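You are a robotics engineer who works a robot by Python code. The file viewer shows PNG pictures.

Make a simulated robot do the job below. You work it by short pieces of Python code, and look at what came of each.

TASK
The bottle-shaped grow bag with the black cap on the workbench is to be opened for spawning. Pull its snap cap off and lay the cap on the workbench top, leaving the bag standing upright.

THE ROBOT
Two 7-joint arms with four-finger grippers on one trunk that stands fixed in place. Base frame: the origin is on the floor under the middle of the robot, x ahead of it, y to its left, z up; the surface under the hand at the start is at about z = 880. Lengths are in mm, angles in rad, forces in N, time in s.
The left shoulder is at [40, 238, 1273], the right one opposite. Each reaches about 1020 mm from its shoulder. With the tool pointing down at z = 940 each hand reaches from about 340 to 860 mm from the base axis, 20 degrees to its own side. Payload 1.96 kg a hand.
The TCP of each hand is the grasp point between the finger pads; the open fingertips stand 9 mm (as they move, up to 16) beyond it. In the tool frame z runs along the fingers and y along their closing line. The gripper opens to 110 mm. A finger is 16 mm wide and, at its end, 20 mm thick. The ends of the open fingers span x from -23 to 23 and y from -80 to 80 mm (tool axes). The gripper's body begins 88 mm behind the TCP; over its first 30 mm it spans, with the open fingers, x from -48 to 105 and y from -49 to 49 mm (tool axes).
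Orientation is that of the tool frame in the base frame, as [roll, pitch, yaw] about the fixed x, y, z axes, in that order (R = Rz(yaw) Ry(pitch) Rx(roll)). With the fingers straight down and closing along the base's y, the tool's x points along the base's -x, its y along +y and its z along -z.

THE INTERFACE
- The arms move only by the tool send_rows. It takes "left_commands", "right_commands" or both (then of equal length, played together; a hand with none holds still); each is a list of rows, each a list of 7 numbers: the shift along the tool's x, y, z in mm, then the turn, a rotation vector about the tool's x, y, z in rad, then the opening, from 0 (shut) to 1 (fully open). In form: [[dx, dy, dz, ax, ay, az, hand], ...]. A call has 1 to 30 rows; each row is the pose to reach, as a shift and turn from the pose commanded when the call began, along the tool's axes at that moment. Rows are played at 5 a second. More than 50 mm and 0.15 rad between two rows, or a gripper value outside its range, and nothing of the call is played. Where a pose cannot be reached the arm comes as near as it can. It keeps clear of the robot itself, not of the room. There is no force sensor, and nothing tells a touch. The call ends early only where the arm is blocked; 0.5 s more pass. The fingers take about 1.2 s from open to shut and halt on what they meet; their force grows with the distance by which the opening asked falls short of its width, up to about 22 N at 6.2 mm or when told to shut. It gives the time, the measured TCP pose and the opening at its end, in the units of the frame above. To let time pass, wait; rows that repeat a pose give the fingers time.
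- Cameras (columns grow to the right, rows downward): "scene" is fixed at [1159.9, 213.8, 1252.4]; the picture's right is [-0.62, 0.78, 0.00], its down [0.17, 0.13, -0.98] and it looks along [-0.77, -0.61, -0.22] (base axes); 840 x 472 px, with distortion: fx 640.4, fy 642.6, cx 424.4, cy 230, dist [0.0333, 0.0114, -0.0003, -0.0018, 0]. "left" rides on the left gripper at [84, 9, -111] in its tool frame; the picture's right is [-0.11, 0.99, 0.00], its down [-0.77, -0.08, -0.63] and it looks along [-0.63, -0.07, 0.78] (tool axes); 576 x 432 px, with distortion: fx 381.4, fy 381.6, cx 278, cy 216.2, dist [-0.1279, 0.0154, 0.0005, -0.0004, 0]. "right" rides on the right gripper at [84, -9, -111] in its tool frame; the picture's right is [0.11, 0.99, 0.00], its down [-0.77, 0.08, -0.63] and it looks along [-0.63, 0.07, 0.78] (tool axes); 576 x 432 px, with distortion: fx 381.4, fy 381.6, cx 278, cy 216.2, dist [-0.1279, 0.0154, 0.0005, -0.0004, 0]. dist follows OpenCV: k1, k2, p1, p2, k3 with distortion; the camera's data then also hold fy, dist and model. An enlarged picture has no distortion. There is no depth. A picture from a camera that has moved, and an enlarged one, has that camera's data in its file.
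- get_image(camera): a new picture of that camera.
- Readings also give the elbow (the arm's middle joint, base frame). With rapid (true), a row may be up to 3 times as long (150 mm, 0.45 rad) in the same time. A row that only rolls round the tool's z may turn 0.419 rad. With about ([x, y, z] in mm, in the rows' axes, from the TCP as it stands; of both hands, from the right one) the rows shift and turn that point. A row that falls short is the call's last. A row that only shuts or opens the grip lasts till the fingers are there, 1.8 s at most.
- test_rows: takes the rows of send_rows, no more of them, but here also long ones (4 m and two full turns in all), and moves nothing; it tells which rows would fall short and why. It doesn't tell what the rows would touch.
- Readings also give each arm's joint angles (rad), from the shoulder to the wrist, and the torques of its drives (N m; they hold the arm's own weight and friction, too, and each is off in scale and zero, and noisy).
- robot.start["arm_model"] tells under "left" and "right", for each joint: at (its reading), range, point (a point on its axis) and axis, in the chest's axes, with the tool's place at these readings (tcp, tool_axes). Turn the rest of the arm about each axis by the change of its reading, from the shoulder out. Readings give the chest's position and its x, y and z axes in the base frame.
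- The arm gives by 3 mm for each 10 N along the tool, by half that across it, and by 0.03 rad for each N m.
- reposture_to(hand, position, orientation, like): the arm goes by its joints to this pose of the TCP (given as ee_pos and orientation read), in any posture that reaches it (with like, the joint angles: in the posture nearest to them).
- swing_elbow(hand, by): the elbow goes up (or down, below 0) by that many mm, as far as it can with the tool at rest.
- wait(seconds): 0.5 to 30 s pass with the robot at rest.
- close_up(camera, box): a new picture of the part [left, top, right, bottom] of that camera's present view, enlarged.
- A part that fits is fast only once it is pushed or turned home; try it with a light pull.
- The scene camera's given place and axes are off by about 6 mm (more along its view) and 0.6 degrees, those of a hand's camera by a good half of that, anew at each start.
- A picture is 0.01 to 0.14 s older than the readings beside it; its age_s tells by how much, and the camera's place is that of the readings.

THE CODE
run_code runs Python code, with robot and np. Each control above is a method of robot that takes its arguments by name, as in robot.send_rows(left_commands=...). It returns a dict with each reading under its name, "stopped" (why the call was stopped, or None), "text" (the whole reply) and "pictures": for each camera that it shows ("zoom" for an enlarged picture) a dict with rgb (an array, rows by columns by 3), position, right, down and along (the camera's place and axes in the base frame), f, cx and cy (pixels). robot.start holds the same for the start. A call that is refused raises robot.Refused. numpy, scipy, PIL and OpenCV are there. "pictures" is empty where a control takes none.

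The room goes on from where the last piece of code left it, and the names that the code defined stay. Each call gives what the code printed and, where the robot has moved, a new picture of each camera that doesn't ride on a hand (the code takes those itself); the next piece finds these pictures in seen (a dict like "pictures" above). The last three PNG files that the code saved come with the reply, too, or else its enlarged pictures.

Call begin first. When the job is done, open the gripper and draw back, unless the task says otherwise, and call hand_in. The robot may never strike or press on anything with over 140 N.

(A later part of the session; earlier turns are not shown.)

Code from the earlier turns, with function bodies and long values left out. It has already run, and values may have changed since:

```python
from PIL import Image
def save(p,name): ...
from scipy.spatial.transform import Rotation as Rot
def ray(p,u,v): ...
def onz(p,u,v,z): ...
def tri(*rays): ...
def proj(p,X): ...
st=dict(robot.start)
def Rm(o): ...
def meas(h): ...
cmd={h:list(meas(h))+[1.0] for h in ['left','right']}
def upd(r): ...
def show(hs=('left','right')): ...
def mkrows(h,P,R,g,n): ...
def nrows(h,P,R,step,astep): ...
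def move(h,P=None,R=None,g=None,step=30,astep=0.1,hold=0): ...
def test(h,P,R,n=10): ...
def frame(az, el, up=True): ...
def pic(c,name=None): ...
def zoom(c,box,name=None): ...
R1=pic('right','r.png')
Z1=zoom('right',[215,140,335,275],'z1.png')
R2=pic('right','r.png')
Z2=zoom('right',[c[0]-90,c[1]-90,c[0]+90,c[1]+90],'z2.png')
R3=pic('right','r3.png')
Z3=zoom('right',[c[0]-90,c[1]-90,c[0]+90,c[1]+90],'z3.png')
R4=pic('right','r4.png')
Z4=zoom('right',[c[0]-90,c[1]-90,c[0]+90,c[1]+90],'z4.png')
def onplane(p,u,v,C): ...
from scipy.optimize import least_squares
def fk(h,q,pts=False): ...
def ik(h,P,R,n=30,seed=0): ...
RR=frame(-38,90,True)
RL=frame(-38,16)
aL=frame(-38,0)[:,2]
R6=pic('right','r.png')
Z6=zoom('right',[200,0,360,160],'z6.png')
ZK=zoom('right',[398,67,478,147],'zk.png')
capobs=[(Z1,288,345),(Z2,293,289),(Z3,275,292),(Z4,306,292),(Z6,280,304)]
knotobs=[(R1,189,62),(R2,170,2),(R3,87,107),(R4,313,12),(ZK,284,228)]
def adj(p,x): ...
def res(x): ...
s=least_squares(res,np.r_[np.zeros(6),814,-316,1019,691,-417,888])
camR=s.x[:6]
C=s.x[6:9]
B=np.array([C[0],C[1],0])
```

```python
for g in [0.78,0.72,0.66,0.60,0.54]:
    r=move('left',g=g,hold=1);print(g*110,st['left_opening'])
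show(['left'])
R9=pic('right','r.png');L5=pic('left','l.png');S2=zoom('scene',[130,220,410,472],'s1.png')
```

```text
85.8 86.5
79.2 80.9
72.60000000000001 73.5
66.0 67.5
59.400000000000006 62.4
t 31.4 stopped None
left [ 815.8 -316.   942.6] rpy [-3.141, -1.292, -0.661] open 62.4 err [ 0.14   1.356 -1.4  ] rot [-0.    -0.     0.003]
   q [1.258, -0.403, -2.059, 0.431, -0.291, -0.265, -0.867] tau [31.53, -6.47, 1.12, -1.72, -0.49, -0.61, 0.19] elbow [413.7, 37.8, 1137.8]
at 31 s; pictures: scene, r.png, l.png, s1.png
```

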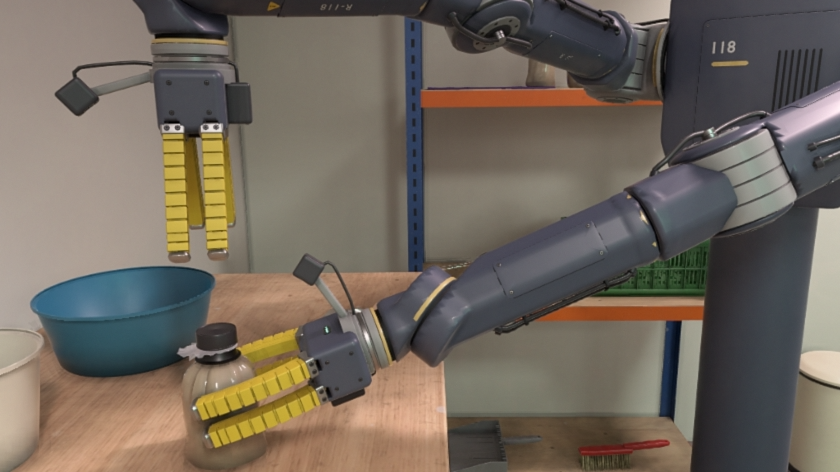

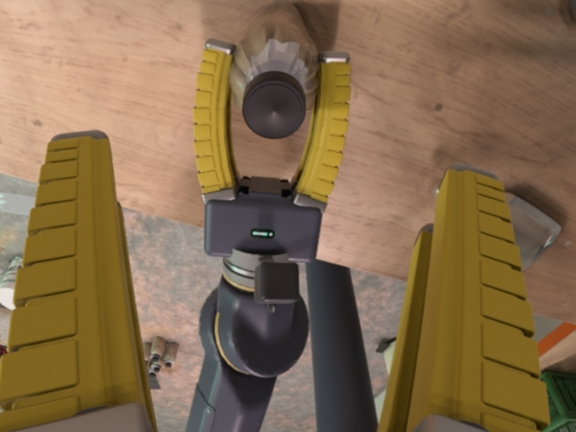

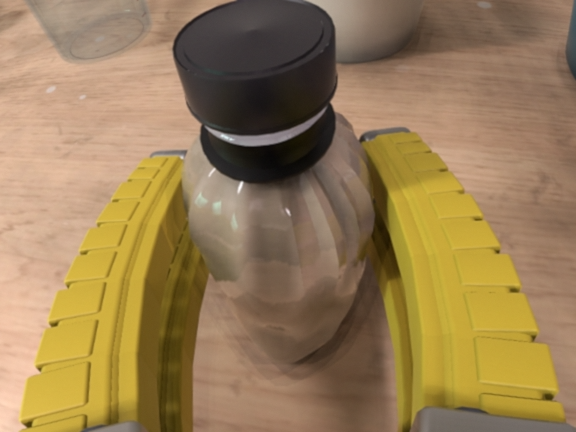

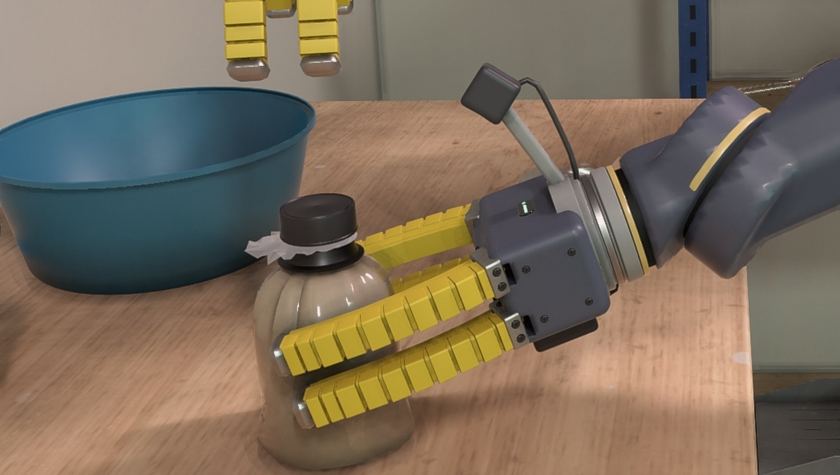

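```python
r=move('left',g=0.50,hold=2);print(st['left_opening'])
def capfind(p,z,guess):
    # fit the dark cap's outer edge is done by eye; return the predicted pixel
    return proj(adj(p,camR),[guess[0],guess[1],z])
Z7=zoom('right',[200,0,360,160],'z7.png');print(capfind(Z7,1019.4,C))
r=move('right',[C[0]-0.5,C[1]+2,1060],RR,g=0.62,step=15,hold=1);show(['right'])
R10=pic('right','r.png');c=proj(R10,C)[0]
Z8=zoom('right',[c[0]-80,c[1]-70,c[0]+80,c[1]+50],'z8.png');print(capfind(Z8,1019.4,C))
```

```text
59.9
[[283.04  305.612]]
t 34.0 stopped None
right [ 814.8 -316.5 1060.1] rpy [-3.141, 0.0, -0.666] open 69.6 err [ 1.216 -2.376  0.1  ] rot [ 0.    -0.    -0.003]
   q [1.705, -0.089, 2.117, 0.506, -1.573, -1.735, -2.288] tau [48.47, -0.74, -2.73, -5.52, 0.22, -0.2, 0.04] elbow [482.3, -225.9, 1315.8]
[[287.997 258.188]]
at 34 s; pictures: scene, z7.png, r.png, z8.png
```

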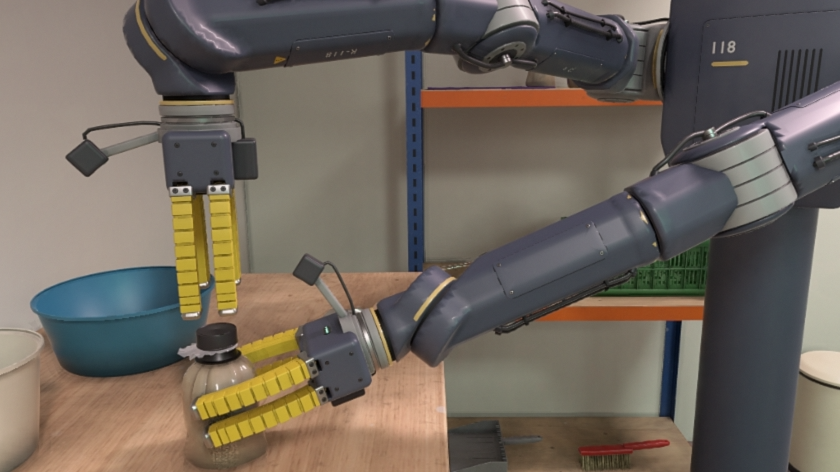

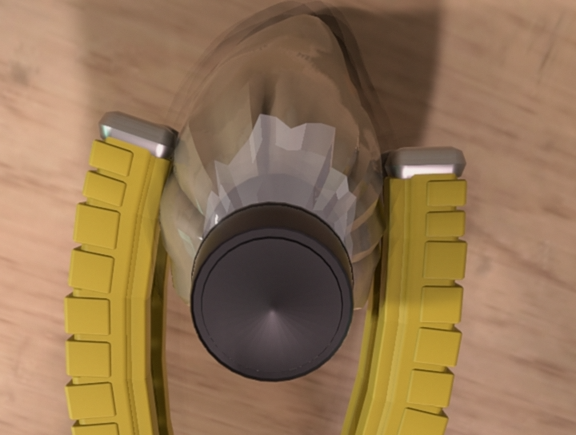

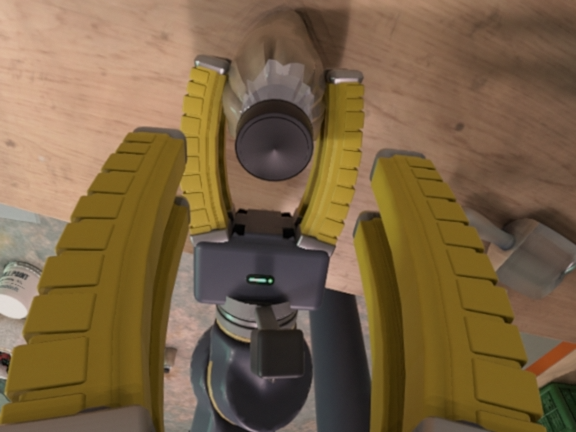

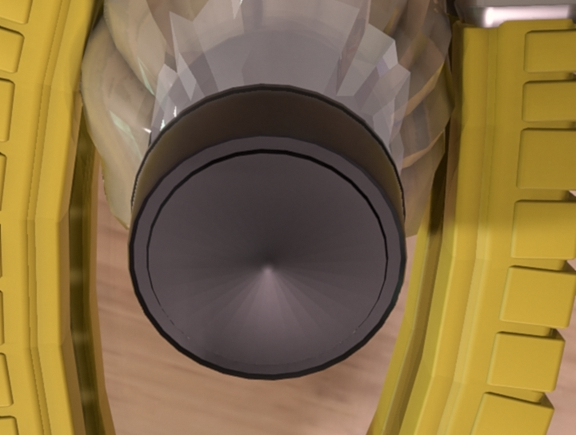

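```python
a=onz(adj(Z8,camR),267,265,1019.4);b=onz(adj(Z7,camR),273,309,1019.4);print(a,b)
C2=a
e=meas('right')[0]-cmd['right'][0]
r=move('right',[C2[0]-e[0],C2[1]-e[1],1024],RR,g=0.50,step=10,hold=2);show(['right'])
R11=pic('right','r.png');L6=pic('left','l.png');S3=zoom('scene',[150,270,290,380],'s1.png')
```

```text
[ 814.684 -313.35  1019.4  ] [ 814.603 -313.871 1019.4  ]
t 35.4 stopped None
right [ 813.7 -311.8 1023.7] rpy [-3.141, 0.0, -0.666] open 57.0 err [ 0.232 -0.826 -0.3  ] rot [ 0.    -0.    -0.003]
   q [1.655, -0.098, 2.094, 0.51, -1.557, -1.681, -2.314] tau [48.37, -0.56, -3.26, -5.16, 0.15, -0.1, 0.13] elbow [478.5, -225.2, 1293.4]
at 35 s; pictures: scene, r.png, l.png, s1.png
```

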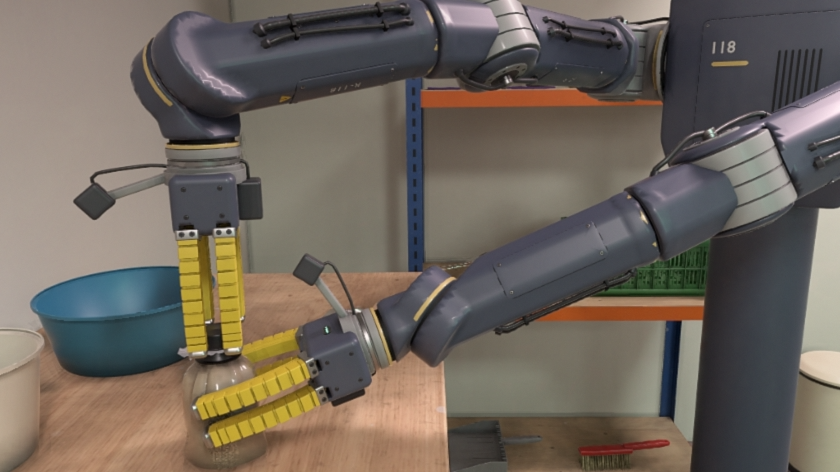

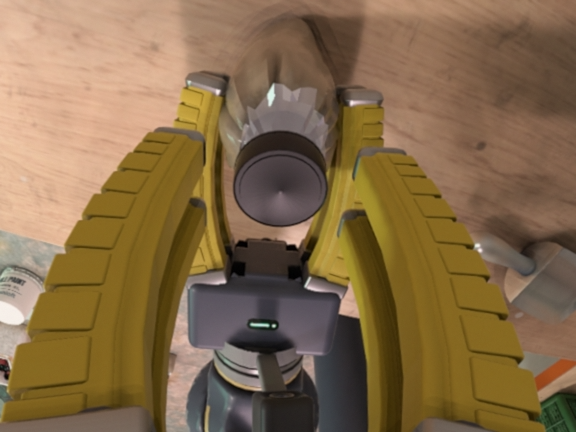

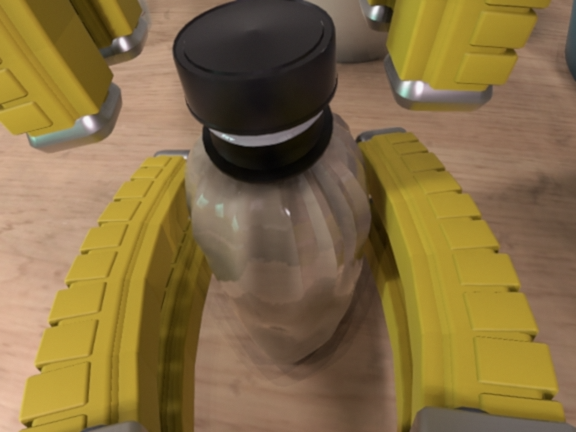

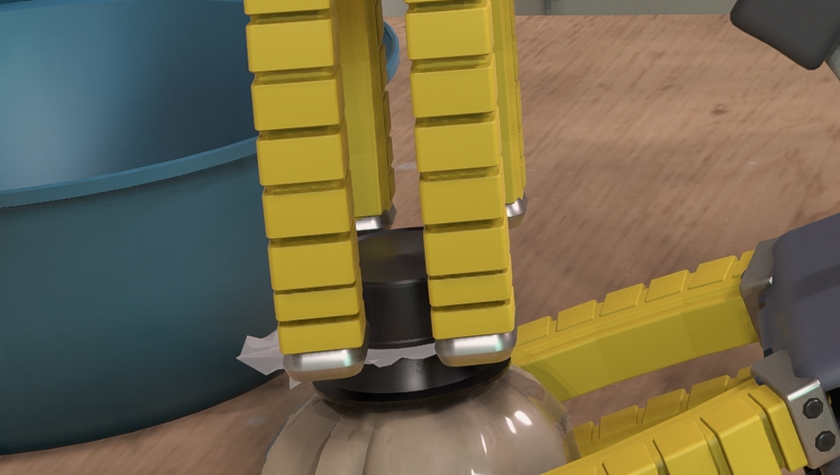

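```python
r=move('right',cmd['right'][0]+[0.6,-1.4,-5],RR,g=0.42,step=10,hold=2);show(['right'])
L7=pic('left','l0.png')
for g in [0.35,0.29,0.22,0.1]:
    r=move('right',g=g,hold=1);print(g*110,st['right_opening'])
show()
R12=pic('right');L8=pic('left');Image.fromarray(np.hstack([R12['rgb'],L8['rgb']])).save('rl.png');S3=zoom('scene',[150,270,290,380],'s1.png')
```

```text
t 36.1 stopped None
right [ 814.9 -312.9 1018.3] rpy [-3.141, 0.0, -0.666] open 47.6 err [ 0.832 -0.526 -0.7  ] rot [ 0.    -0.    -0.003]
   q [1.646, -0.093, 2.093, 0.499, -1.555, -1.679, -2.313] tau [48.18, -0.05, -2.29, -4.83, 0.21, -0.07, 0.03] elbow [482.4, -226.0, 1290.7]
38.5 40.1
31.9 33.5
24.2 27.8
11.0 26.5
t 39.5 stopped None
left [ 816.9 -316.   943.6] rpy [3.123, -1.288, -0.641] open 59.8 err [ 1.24   1.356 -0.4  ] rot [-0.002  0.006  0.004]
   q [1.258, -0.403, -2.058, 0.429, -0.29, -0.262, -0.866] tau [30.7, -8.46, 1.57, -0.65, -0.48, -0.44, 0.06] elbow [411.4, 39.2, 1135.0]
right [ 815.2 -313.4 1018.8] rpy [3.138, 0.0, -0.667] open 26.5 err [ 1.132 -1.026 -0.2  ] rot [-0.003  0.002 -0.004]
   q [1.644, -0.089, 2.091, 0.49, -1.557, -1.682, -2.302] tau [47.79, -1.84, -2.63, -5.77, 0.86, 0.16, 0.06] elbow [482.9, -227.9, 1288.3]
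at 40 s; pictures: scene, l0.png, rl.png, s1.png
```

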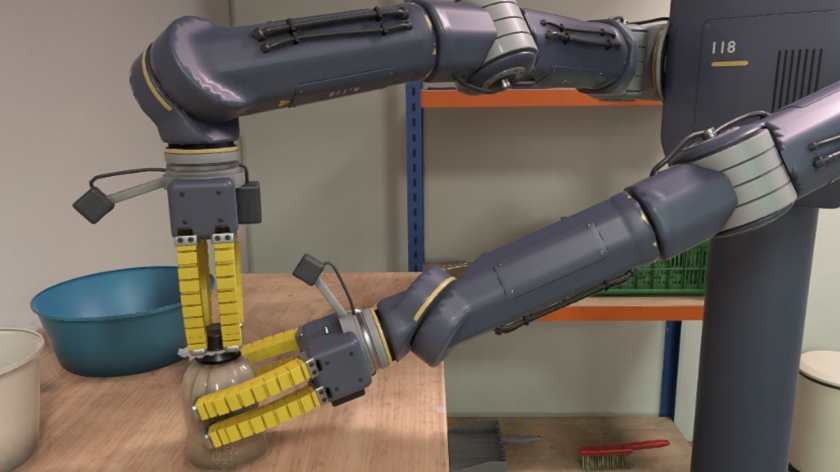

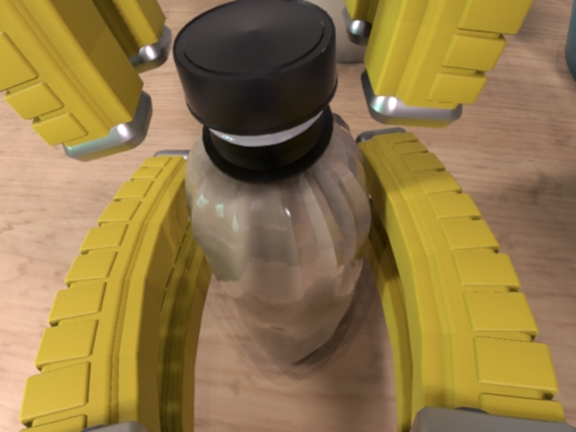

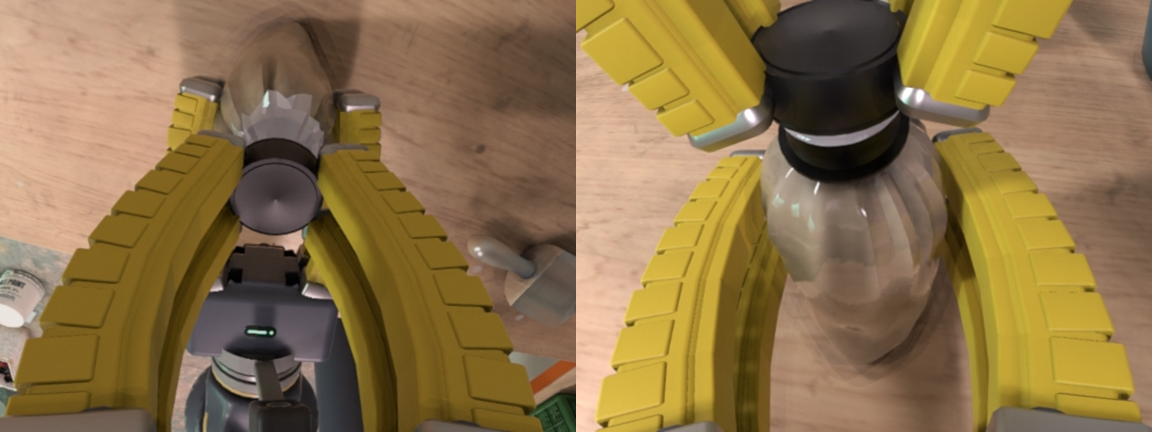

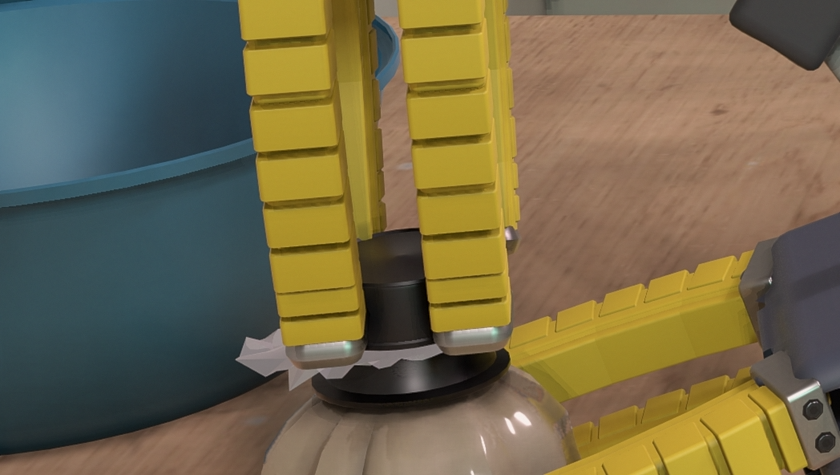

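```python
def both(name='rl.png'):
    a=pic('right');b=pic('left');Image.fromarray(np.hstack([a['rgb'],b['rgb']])).save(name);return a,b
for i in range(3):
    r=move('right',cmd['right'][0]+[0,0,3],step=1.5)
    print(st['right_ee_pos'],st['left_ee_pos'],st['right_opening'],st['left_opening'],st['right_joint torques'][0],st['left_joint torques'][0])
show();both();S3=zoom('scene',[110,300,330,472],'s1.png')
```

```text
[814.1, -314.9, 1020.3] [816.8, -316.4, 943.9] 26.4 59.8 52.54 30.18
[814.6, -313.9, 1023.6] [817.0, -316.8, 943.3] 26.4 59.7 47.11 31.7
[814.6, -314.5, 1027.8] [817.3, -316.5, 943.3] 26.4 59.7 47.93 31.59
t 41.7 stopped None
left [ 817.3 -316.5  943.3] rpy [3.131, -1.291, -0.652] open 59.7 err [ 1.64   0.856 -0.7  ] rot [-0.002  0.002  0.001]
   q [1.258, -0.403, -2.058, 0.429, -0.295, -0.262, -0.864] tau [31.59, -6.28, 1.89, -2.85, -0.6, -1.09, 0.15] elbow [411.4, 39.2, 1135.0]
right [ 814.6 -314.5 1027.8] rpy [-3.141, 0.0, -0.667] open 26.4 err [ 0.532 -2.126 -0.2  ] rot [ 0.    -0.    -0.004]
   q [1.656, -0.091, 2.089, 0.497, -1.552, -1.695, -2.302] tau [47.93, 0.28, -2.16, -5.01, 0.24, -0.3, 0.2] elbow [485.6, -227.0, 1296.7]
at 42 s; pictures: scene, rl.png, s1.png
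```

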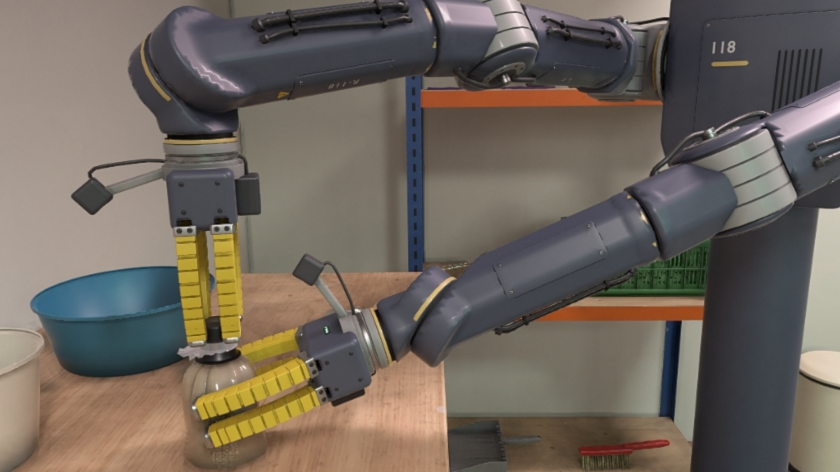

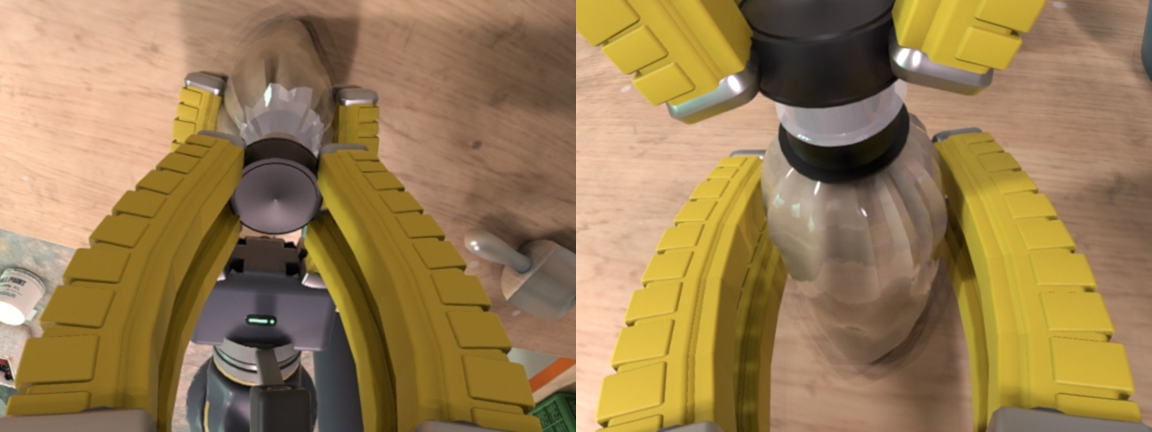

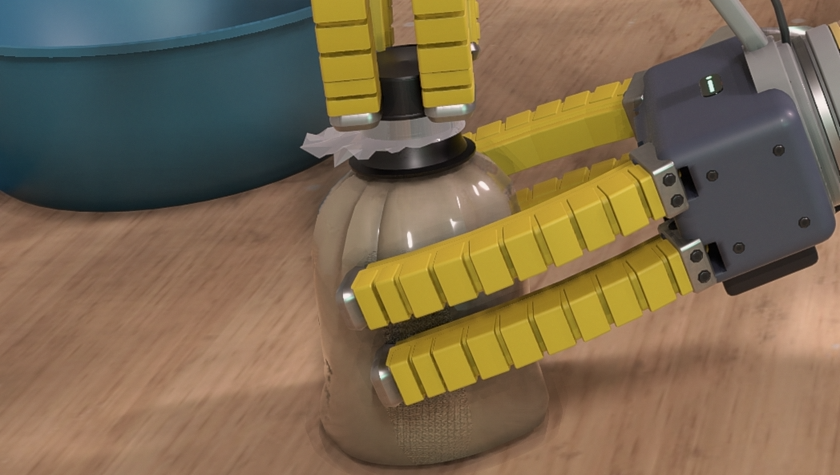

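```python
r=move('right',cmd['right'][0]+[0,0,15],step=3)
r=move('right',cmd['right'][0]+[0,0,35],step=10)
show();both();S3=zoom('scene',[110,240,330,472],'s1.png')
```

```text
t 44.3 stopped None
left [ 817.4 -316.4  943.3] rpy [3.132, -1.291, -0.652] open 59.7 err [ 1.74   0.956 -0.7  ] rot [-0.002  0.002  0.002]
   q [1.258, -0.403, -2.058, 0.429, -0.295, -0.262, -0.866] tau [32.76, -6.3, 1.35, -2.12, -0.38, -0.78, 0.15] elbow [411.4, 39.2, 1135.0]
right [ 815.  -313.7 1078.4] rpy [-3.141, 0.0, -0.667] open 26.4 err [ 0.932 -1.326  0.4  ] rot [ 0.    -0.    -0.004]
   q [1.717, -0.089, 2.084, 0.485, -1.529, -1.782, -2.255] tau [46.84, -0.3, -2.17, -5.76, 0.1, -0.27, 0.22] elbow [482.0, -228.9, 1319.6]
at 44 s; pictures: scene, rl.png, s1.png
```

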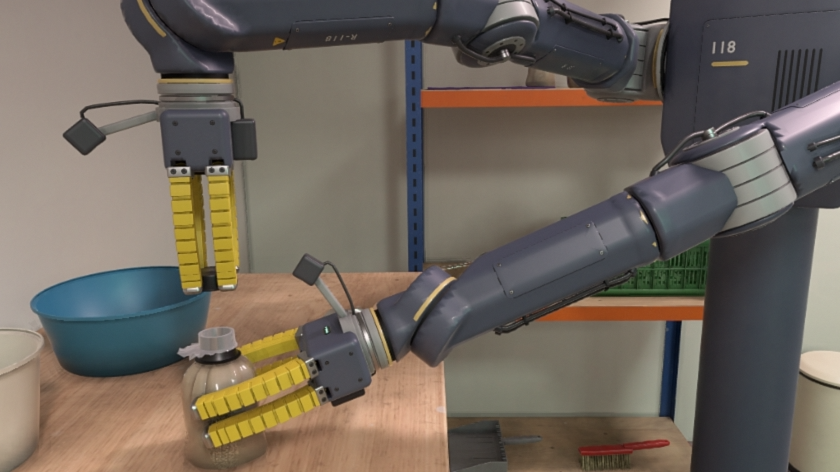

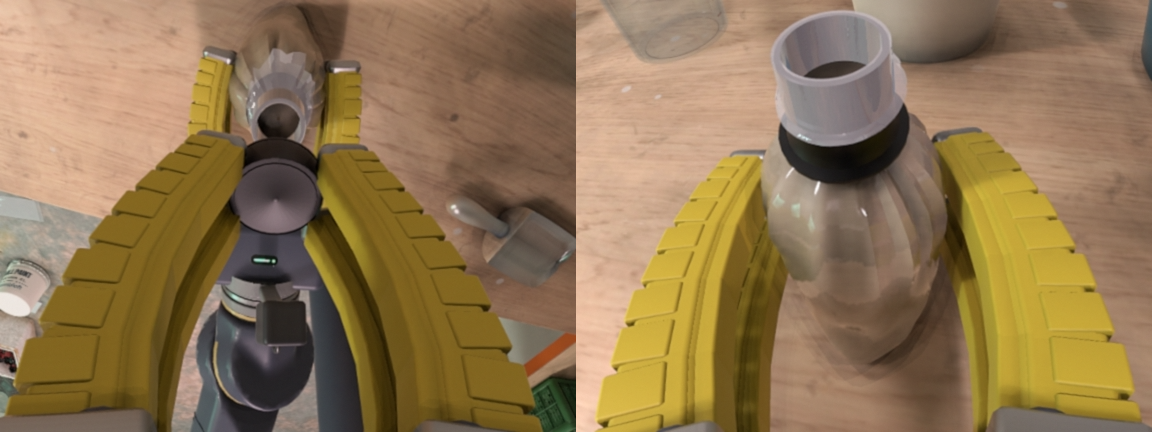

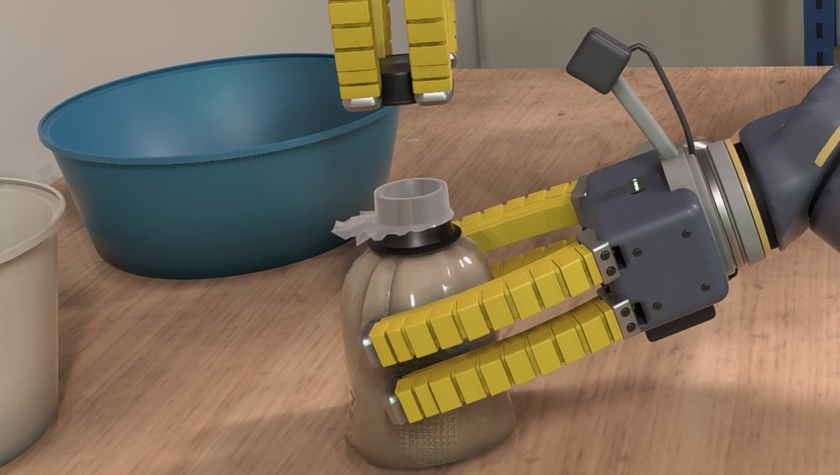

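```python
for g in [0.56,0.62,0.68,0.76,1.0]:
    r=move('left',g=g,hold=1);print(g*110,st['left_opening'])
La=pic('left')
r=move('left',cmd['left'][0]-40*aL+[0,0,4],step=8)
r=move('left',cmd['left'][0]-70*aL+[0,0,20],step=20)
show();Lb=pic('left');Image.fromarray(np.hstack([La['rgb'],Lb['rgb']])).save('ll.png');Rb=pic('right','r.png')
```

```text
61.60000000000001 63.2
68.2 70.0
74.80000000000001 76.0
83.6 84.7
110.0 109.5
t 52.5 stopped None
left [ 729.9 -248.2  968.2] rpy [-3.133, -1.293, -0.669] open 109.5 err [0.921 1.433 0.2  ] rot [ 0.001 -0.003  0.002]
   q [1.415, -0.063, -2.037, 1.29, 0.058, -0.829, -0.944] tau [30.05, -1.68, 7.39, -0.18, -1.0, -0.51, 0.29] elbow [470.5, 178.3, 1190.4]
right [ 815. -314. 1078.] rpy [-3.141, 0.0, -0.667] open 26.4 err [ 0.932 -1.626  0.   ] rot [ 0.    -0.    -0.004]
   q [1.717, -0.089, 2.084, 0.485, -1.529, -1.782, -2.255] tau [48.62, -1.15, -3.08, -5.12, 0.15, -0.34, 0.12] elbow [482.0, -228.9, 1319.6]
at 52 s; pictures: scene, ll.png, r.png
```

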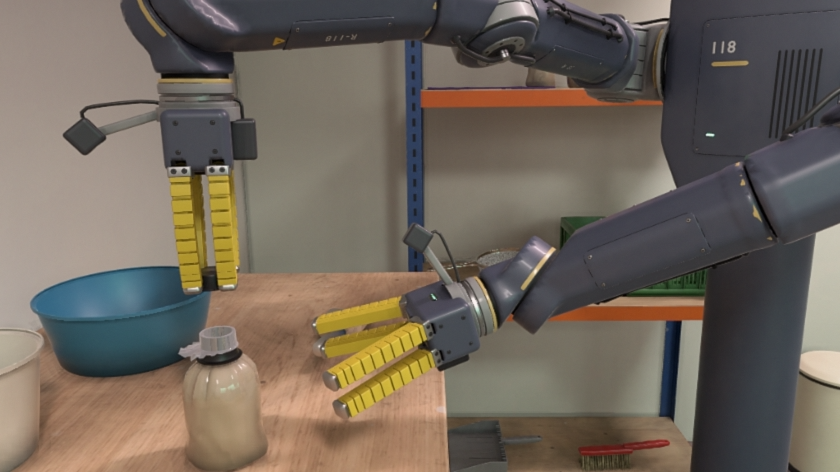

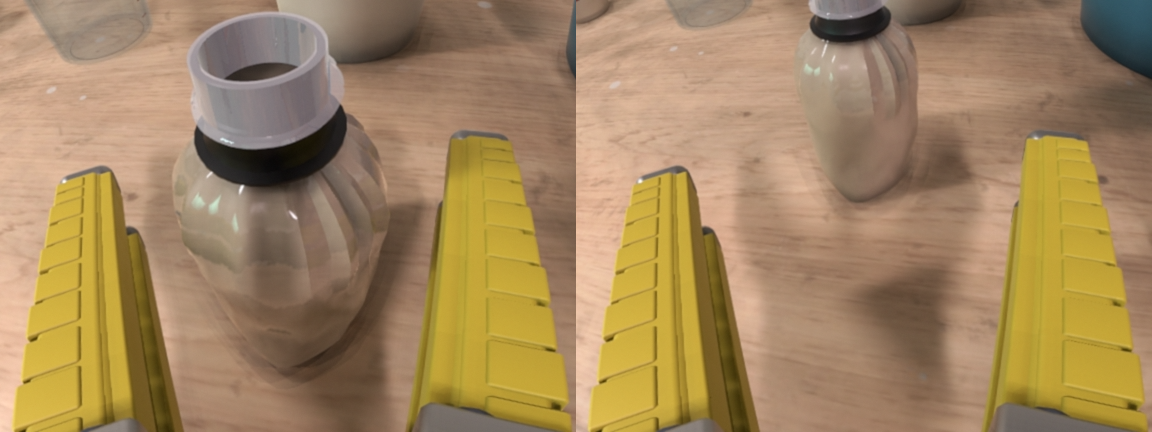

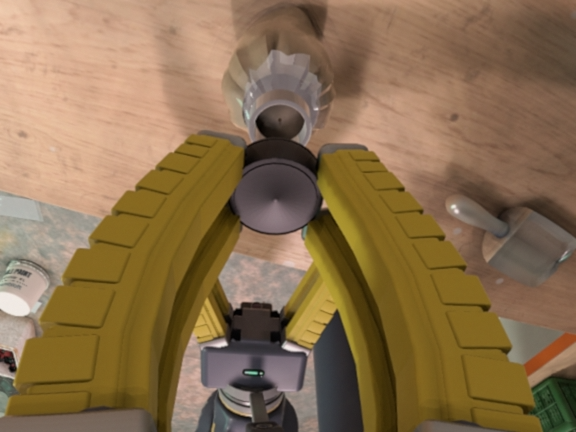

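```python
r=move('left',[590,-120,1010],frame(-50,12),step=25)
RP=frame(-60,90,True)
print(test('right',[690,-310,1078],RP),test('right',[690,-310,900],RP))
r=move('right',[690,-310,1078],RP,step=20)
r=move('right',[690,-310,935],RP,step=20,hold=1)
show();both();S4=zoom('scene',[170,300,390,472],'s1.png')
```

```text
every row is in reach every row is in reach
t 58.4 stopped None
left [ 589.9 -119.7 1010.3] rpy [-3.137, -1.364, -0.877] open 109.6 err [-0.1  0.3  0.3] rot [-0.001 -0.002  0.   ]
   q [1.449, 0.351, -2.042, 1.97, -0.175, -0.967, -0.937] tau [26.9, 0.49, 7.29, 2.73, -1.07, -0.49, 0.27] elbow [462.4, 362.8, 1206.7]
right [ 690.6 -312.1  935.6] rpy [-3.14, -0.001, -1.049] open 26.4 err [ 0.6 -2.1  0.6] rot [-0.    -0.002 -0.002]
   q [1.681, -0.391, 2.1, 1.325, -1.431, -1.33, -2.574] tau [43.24, -0.06, -6.79, -3.07, 0.23, -0.11, 0.1] elbow [457.0, -96.9, 1304.8]
at 58 s; pictures: scene, rl.png, s1.png
```

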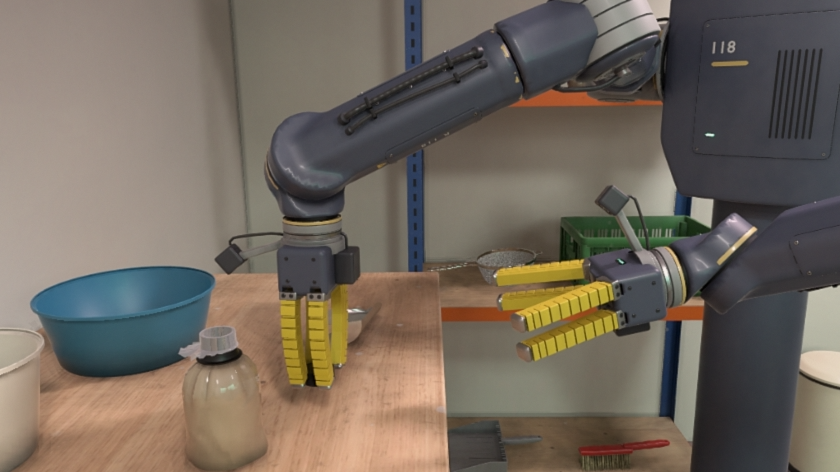

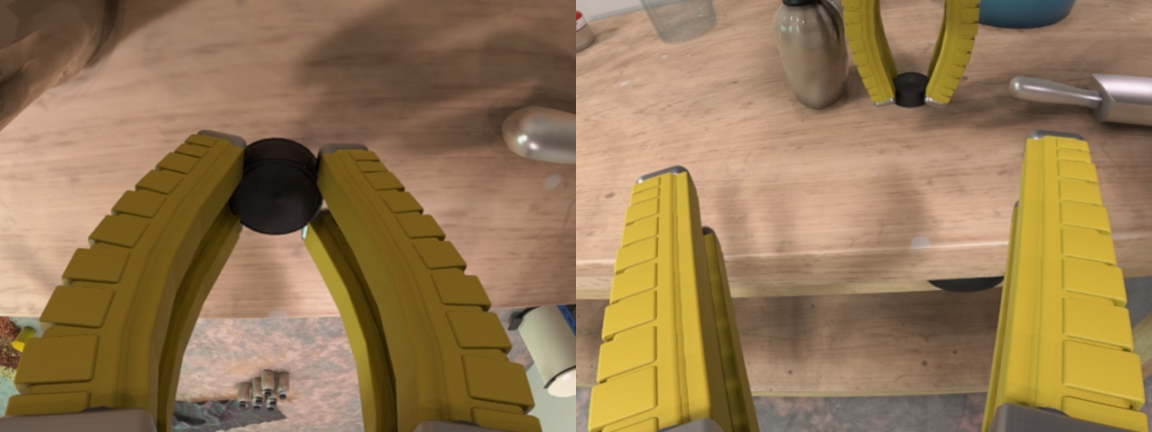

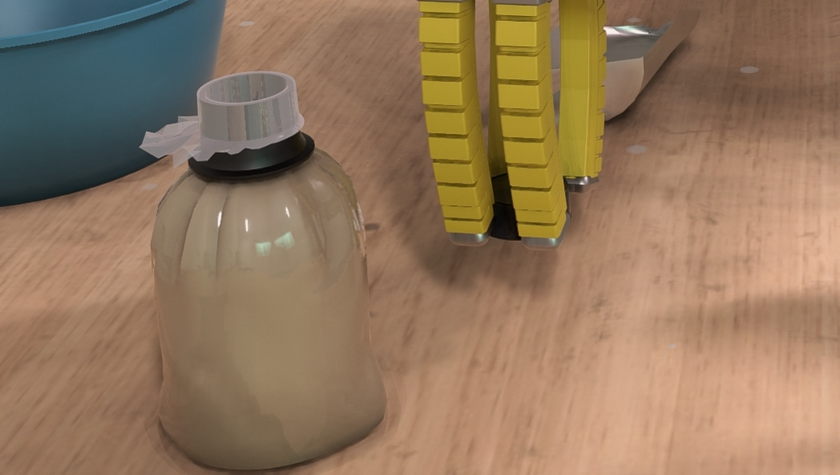

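```python
r=move('right',[690,-310,911],RP,step=6,hold=1)
print(911,st['right_ee_pos'],st['right_joint torques'])
e0=st['right_ee_pos'][2]-911
for z in np.arange(909.5,895,-1.5):
    r=move('right',[690,-310,z],RP,hold=1)
    e=st['right_ee_pos'][2]-z
    print(z,st['right_ee_pos'],round(e,1),st['right_joint torques'],st['right_opening'])
    if e-e0>1.3 or r['stopped']: break
both();S4=zoom('scene',[250,350,370,440],'s1.png');zoom('left',[280,80,400,170],'l.png')
```

```text
911 [691.2, -311.3, 911.5] [42.22, -0.46, -6.32, -2.4, 0.23, -0.2, 0.13]
909.5 [689.7, -310.7, 910.4] 0.9 [42.49, 1.03, -6.1, -2.28, 0.23, -0.13, 0.09] 26.4
908.0 [691.4, -311.4, 909.0] 1.0 [41.84, 0.62, -6.76, -3.01, 0.23, -0.21, 0.06] 26.4
906.5 [691.7, -311.3, 905.7] -0.8 [42.24, 0.73, -6.73, -1.92, 0.2, -0.14, 0.01] 26.4
905.0 [691.2, -312.3, 904.8] -0.2 [42.54, 0.31, -6.28, -3.09, 0.32, -0.24, 0.05] 26.4
903.5 [690.1, -311.1, 904.7] 1.2 [41.9, 0.58, -7.07, -3.13, 0.19, -0.21, 0.13] 26.4
902.0 [690.8, -310.6, 902.4] 0.4 [42.37, 0.55, -6.48, -2.07, 0.27, -0.15, 0.09] 26.4
900.5 [690.0, -311.6, 901.9] 1.4 [41.4, 0.31, -6.58, -2.86, 0.28, -0.17, 0.08] 26.4
899.0 [690.1, -311.9, 900.0] 1.0 [41.77, 0.15, -6.38, -2.91, 0.09, -0.12, 0.13] 26.4
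897.5 [690.2, -311.9, 899.6] 2.1 [39.39, 0.16, -5.97, -2.23, 0.26, -0.13, 0.0] 26.8
at 64 s; pictures: scene, rl.png, s1.png, l.png
```

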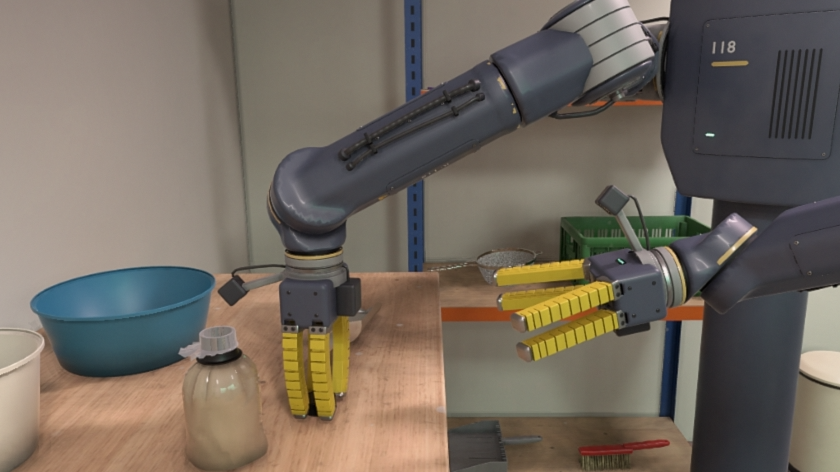

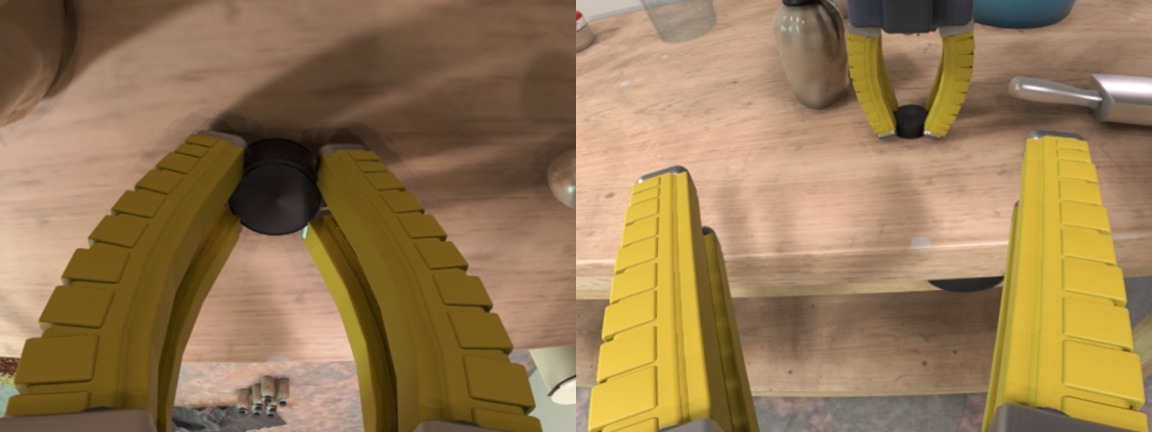

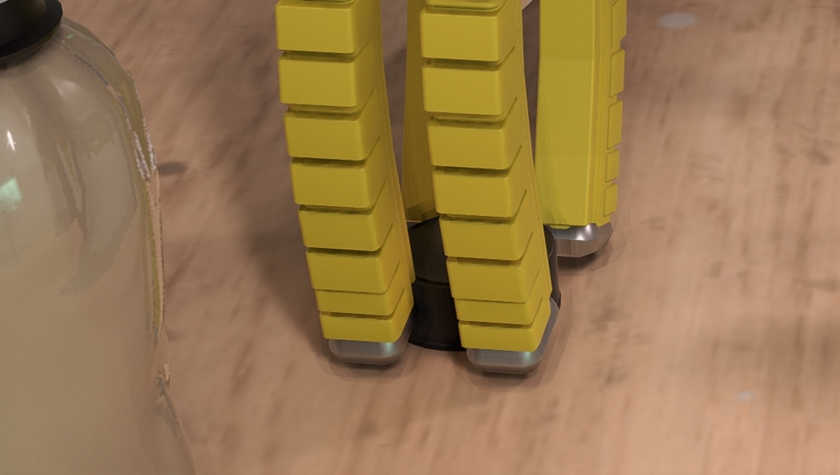

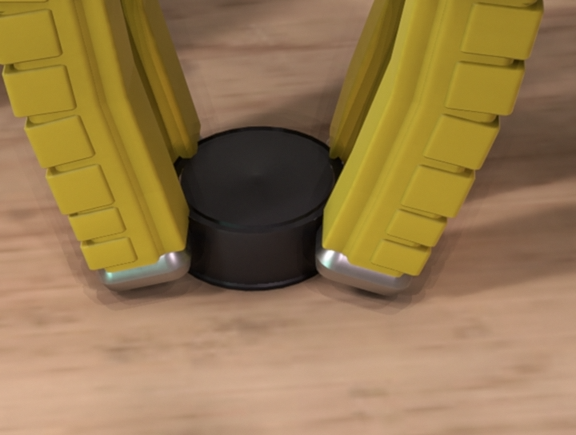

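```python
r=move('right',[690,-310,899],RP,hold=1)
for g in [0.24,0.30,0.37,0.48]:
    r=move('right',g=g,hold=1);print(g*110,st['right_opening'],st['right_ee_pos'])
r=move('right',[690,-310,930],RP,step=6)
r=move('right',[690,-310,1060],RP,step=25)
show();both();S4=zoom('scene',[170,300,390,472],'s1.png')
```

```text
26.4 29.0 [690.1, -311.9, 899.7]
33.0 34.4 [690.1, -311.9, 899.7]
40.7 42.0 [690.1, -311.9, 899.7]
52.8 54.4 [690.1, -311.9, 899.7]
t 72.1 stopped None
left [ 590.1 -119.6 1010.1] rpy [-3.137, -1.364, -0.877] open 109.6 err [0.1 0.4 0.1] rot [-0.001 -0.002  0.   ]
   q [1.449, 0.351, -2.042, 1.97, -0.175, -0.967, -0.937] tau [27.37, 0.27, 7.9, 3.13, -0.98, -0.66, 0.18] elbow [462.4, 362.8, 1206.7]
right [ 689.9 -312.3 1060.1] rpy [-3.141, -0.003, -1.049] open 54.4 err [-0.1 -2.3  0.1] rot [-0.002 -0.002 -0.002]
   q [1.871, -0.414, 2.08, 1.372, -1.496, -1.497, -2.491] tau [41.28, 1.21, -6.79, -4.98, 0.03, -0.29, 0.16] elbow [442.3, -87.7, 1380.9]
at 72 s; pictures: scene, rl.png, s1.png
```

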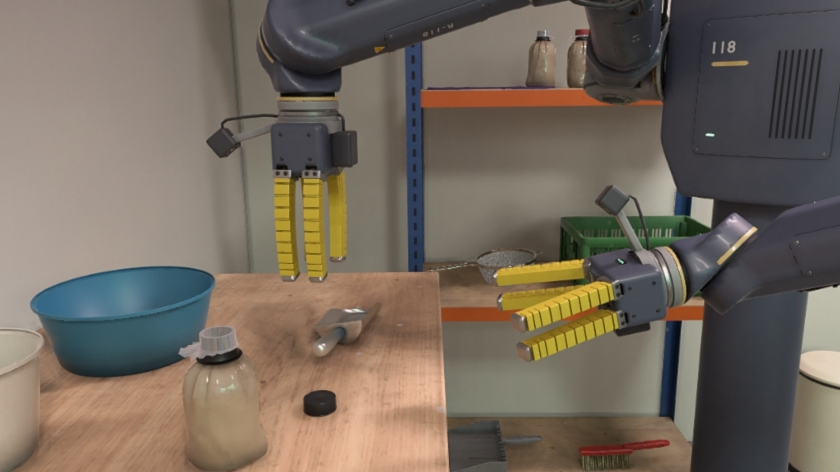

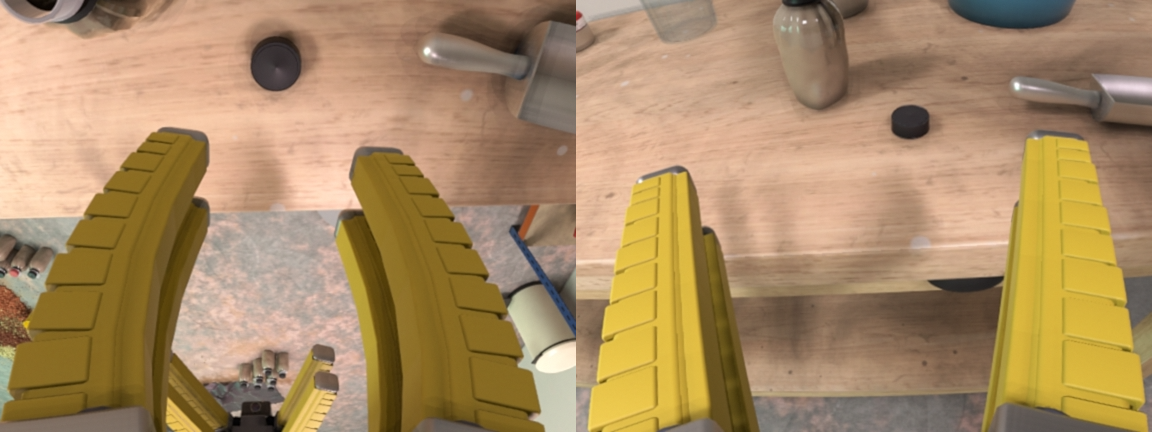

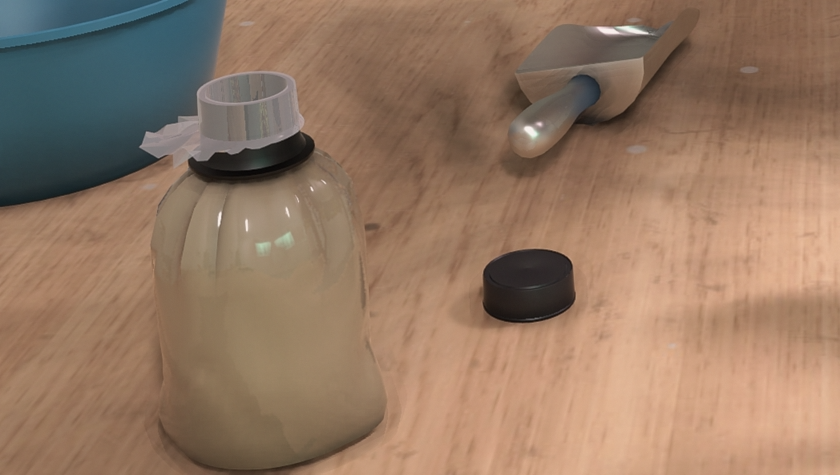

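```python
r=move('right',[620,-400,1170],frame(-70,90,True),g=1.0,step=25,hold=2)
upd(robot.wait(seconds=2));show()
S5=zoom('scene',[130,290,390,472],'s1.png')
```

```text
t 76.0 stopped None
left [ 590.  -119.7 1010.2] rpy [-3.137, -1.364, -0.877] open 109.6 err [0.  0.3 0.2] rot [-0.001 -0.002  0.   ]
   q [1.449, 0.351, -2.042, 1.97, -0.175, -0.967, -0.937] tau [27.0, 0.23, 7.85, 3.4, -1.11, -0.58, 0.25] elbow [462.4, 362.8, 1206.7]
right [ 620.5 -401.9 1169.6] rpy [3.14, -0.003, -1.223] open 109.5 err [ 0.5 -1.9 -0.4] rot [-0.003  0.    -0.001]
   q [2.044, -0.337, 1.993, 1.536, -1.555, -1.618, -2.487] tau [38.27, 0.39, -6.93, -4.81, 0.16, -0.34, 0.04] elbow [425.8, -116.8, 1453.7]
at 76 s; pictures: scene, s1.png
```

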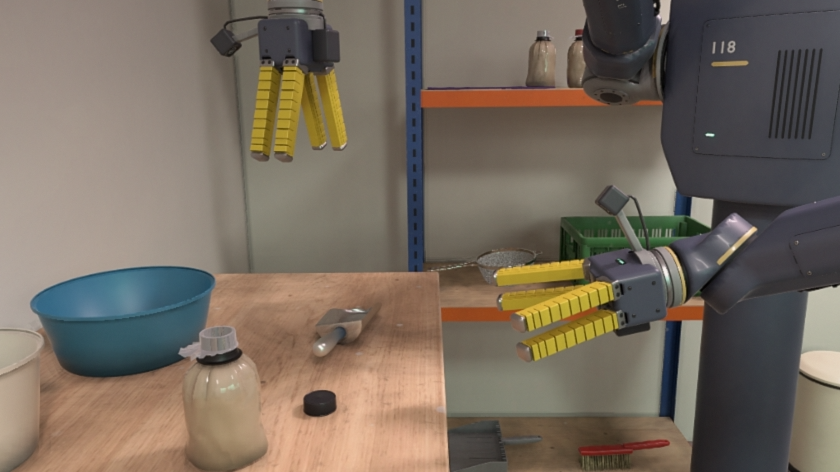

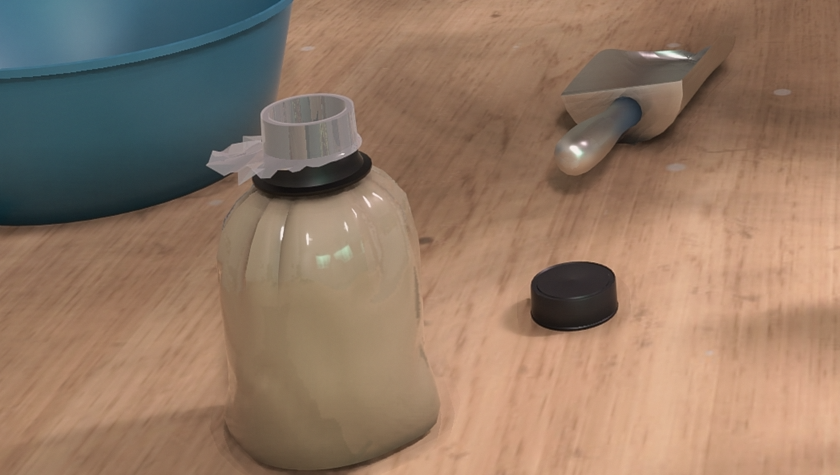

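Request:
hand_in()

```text
Handed in.
```

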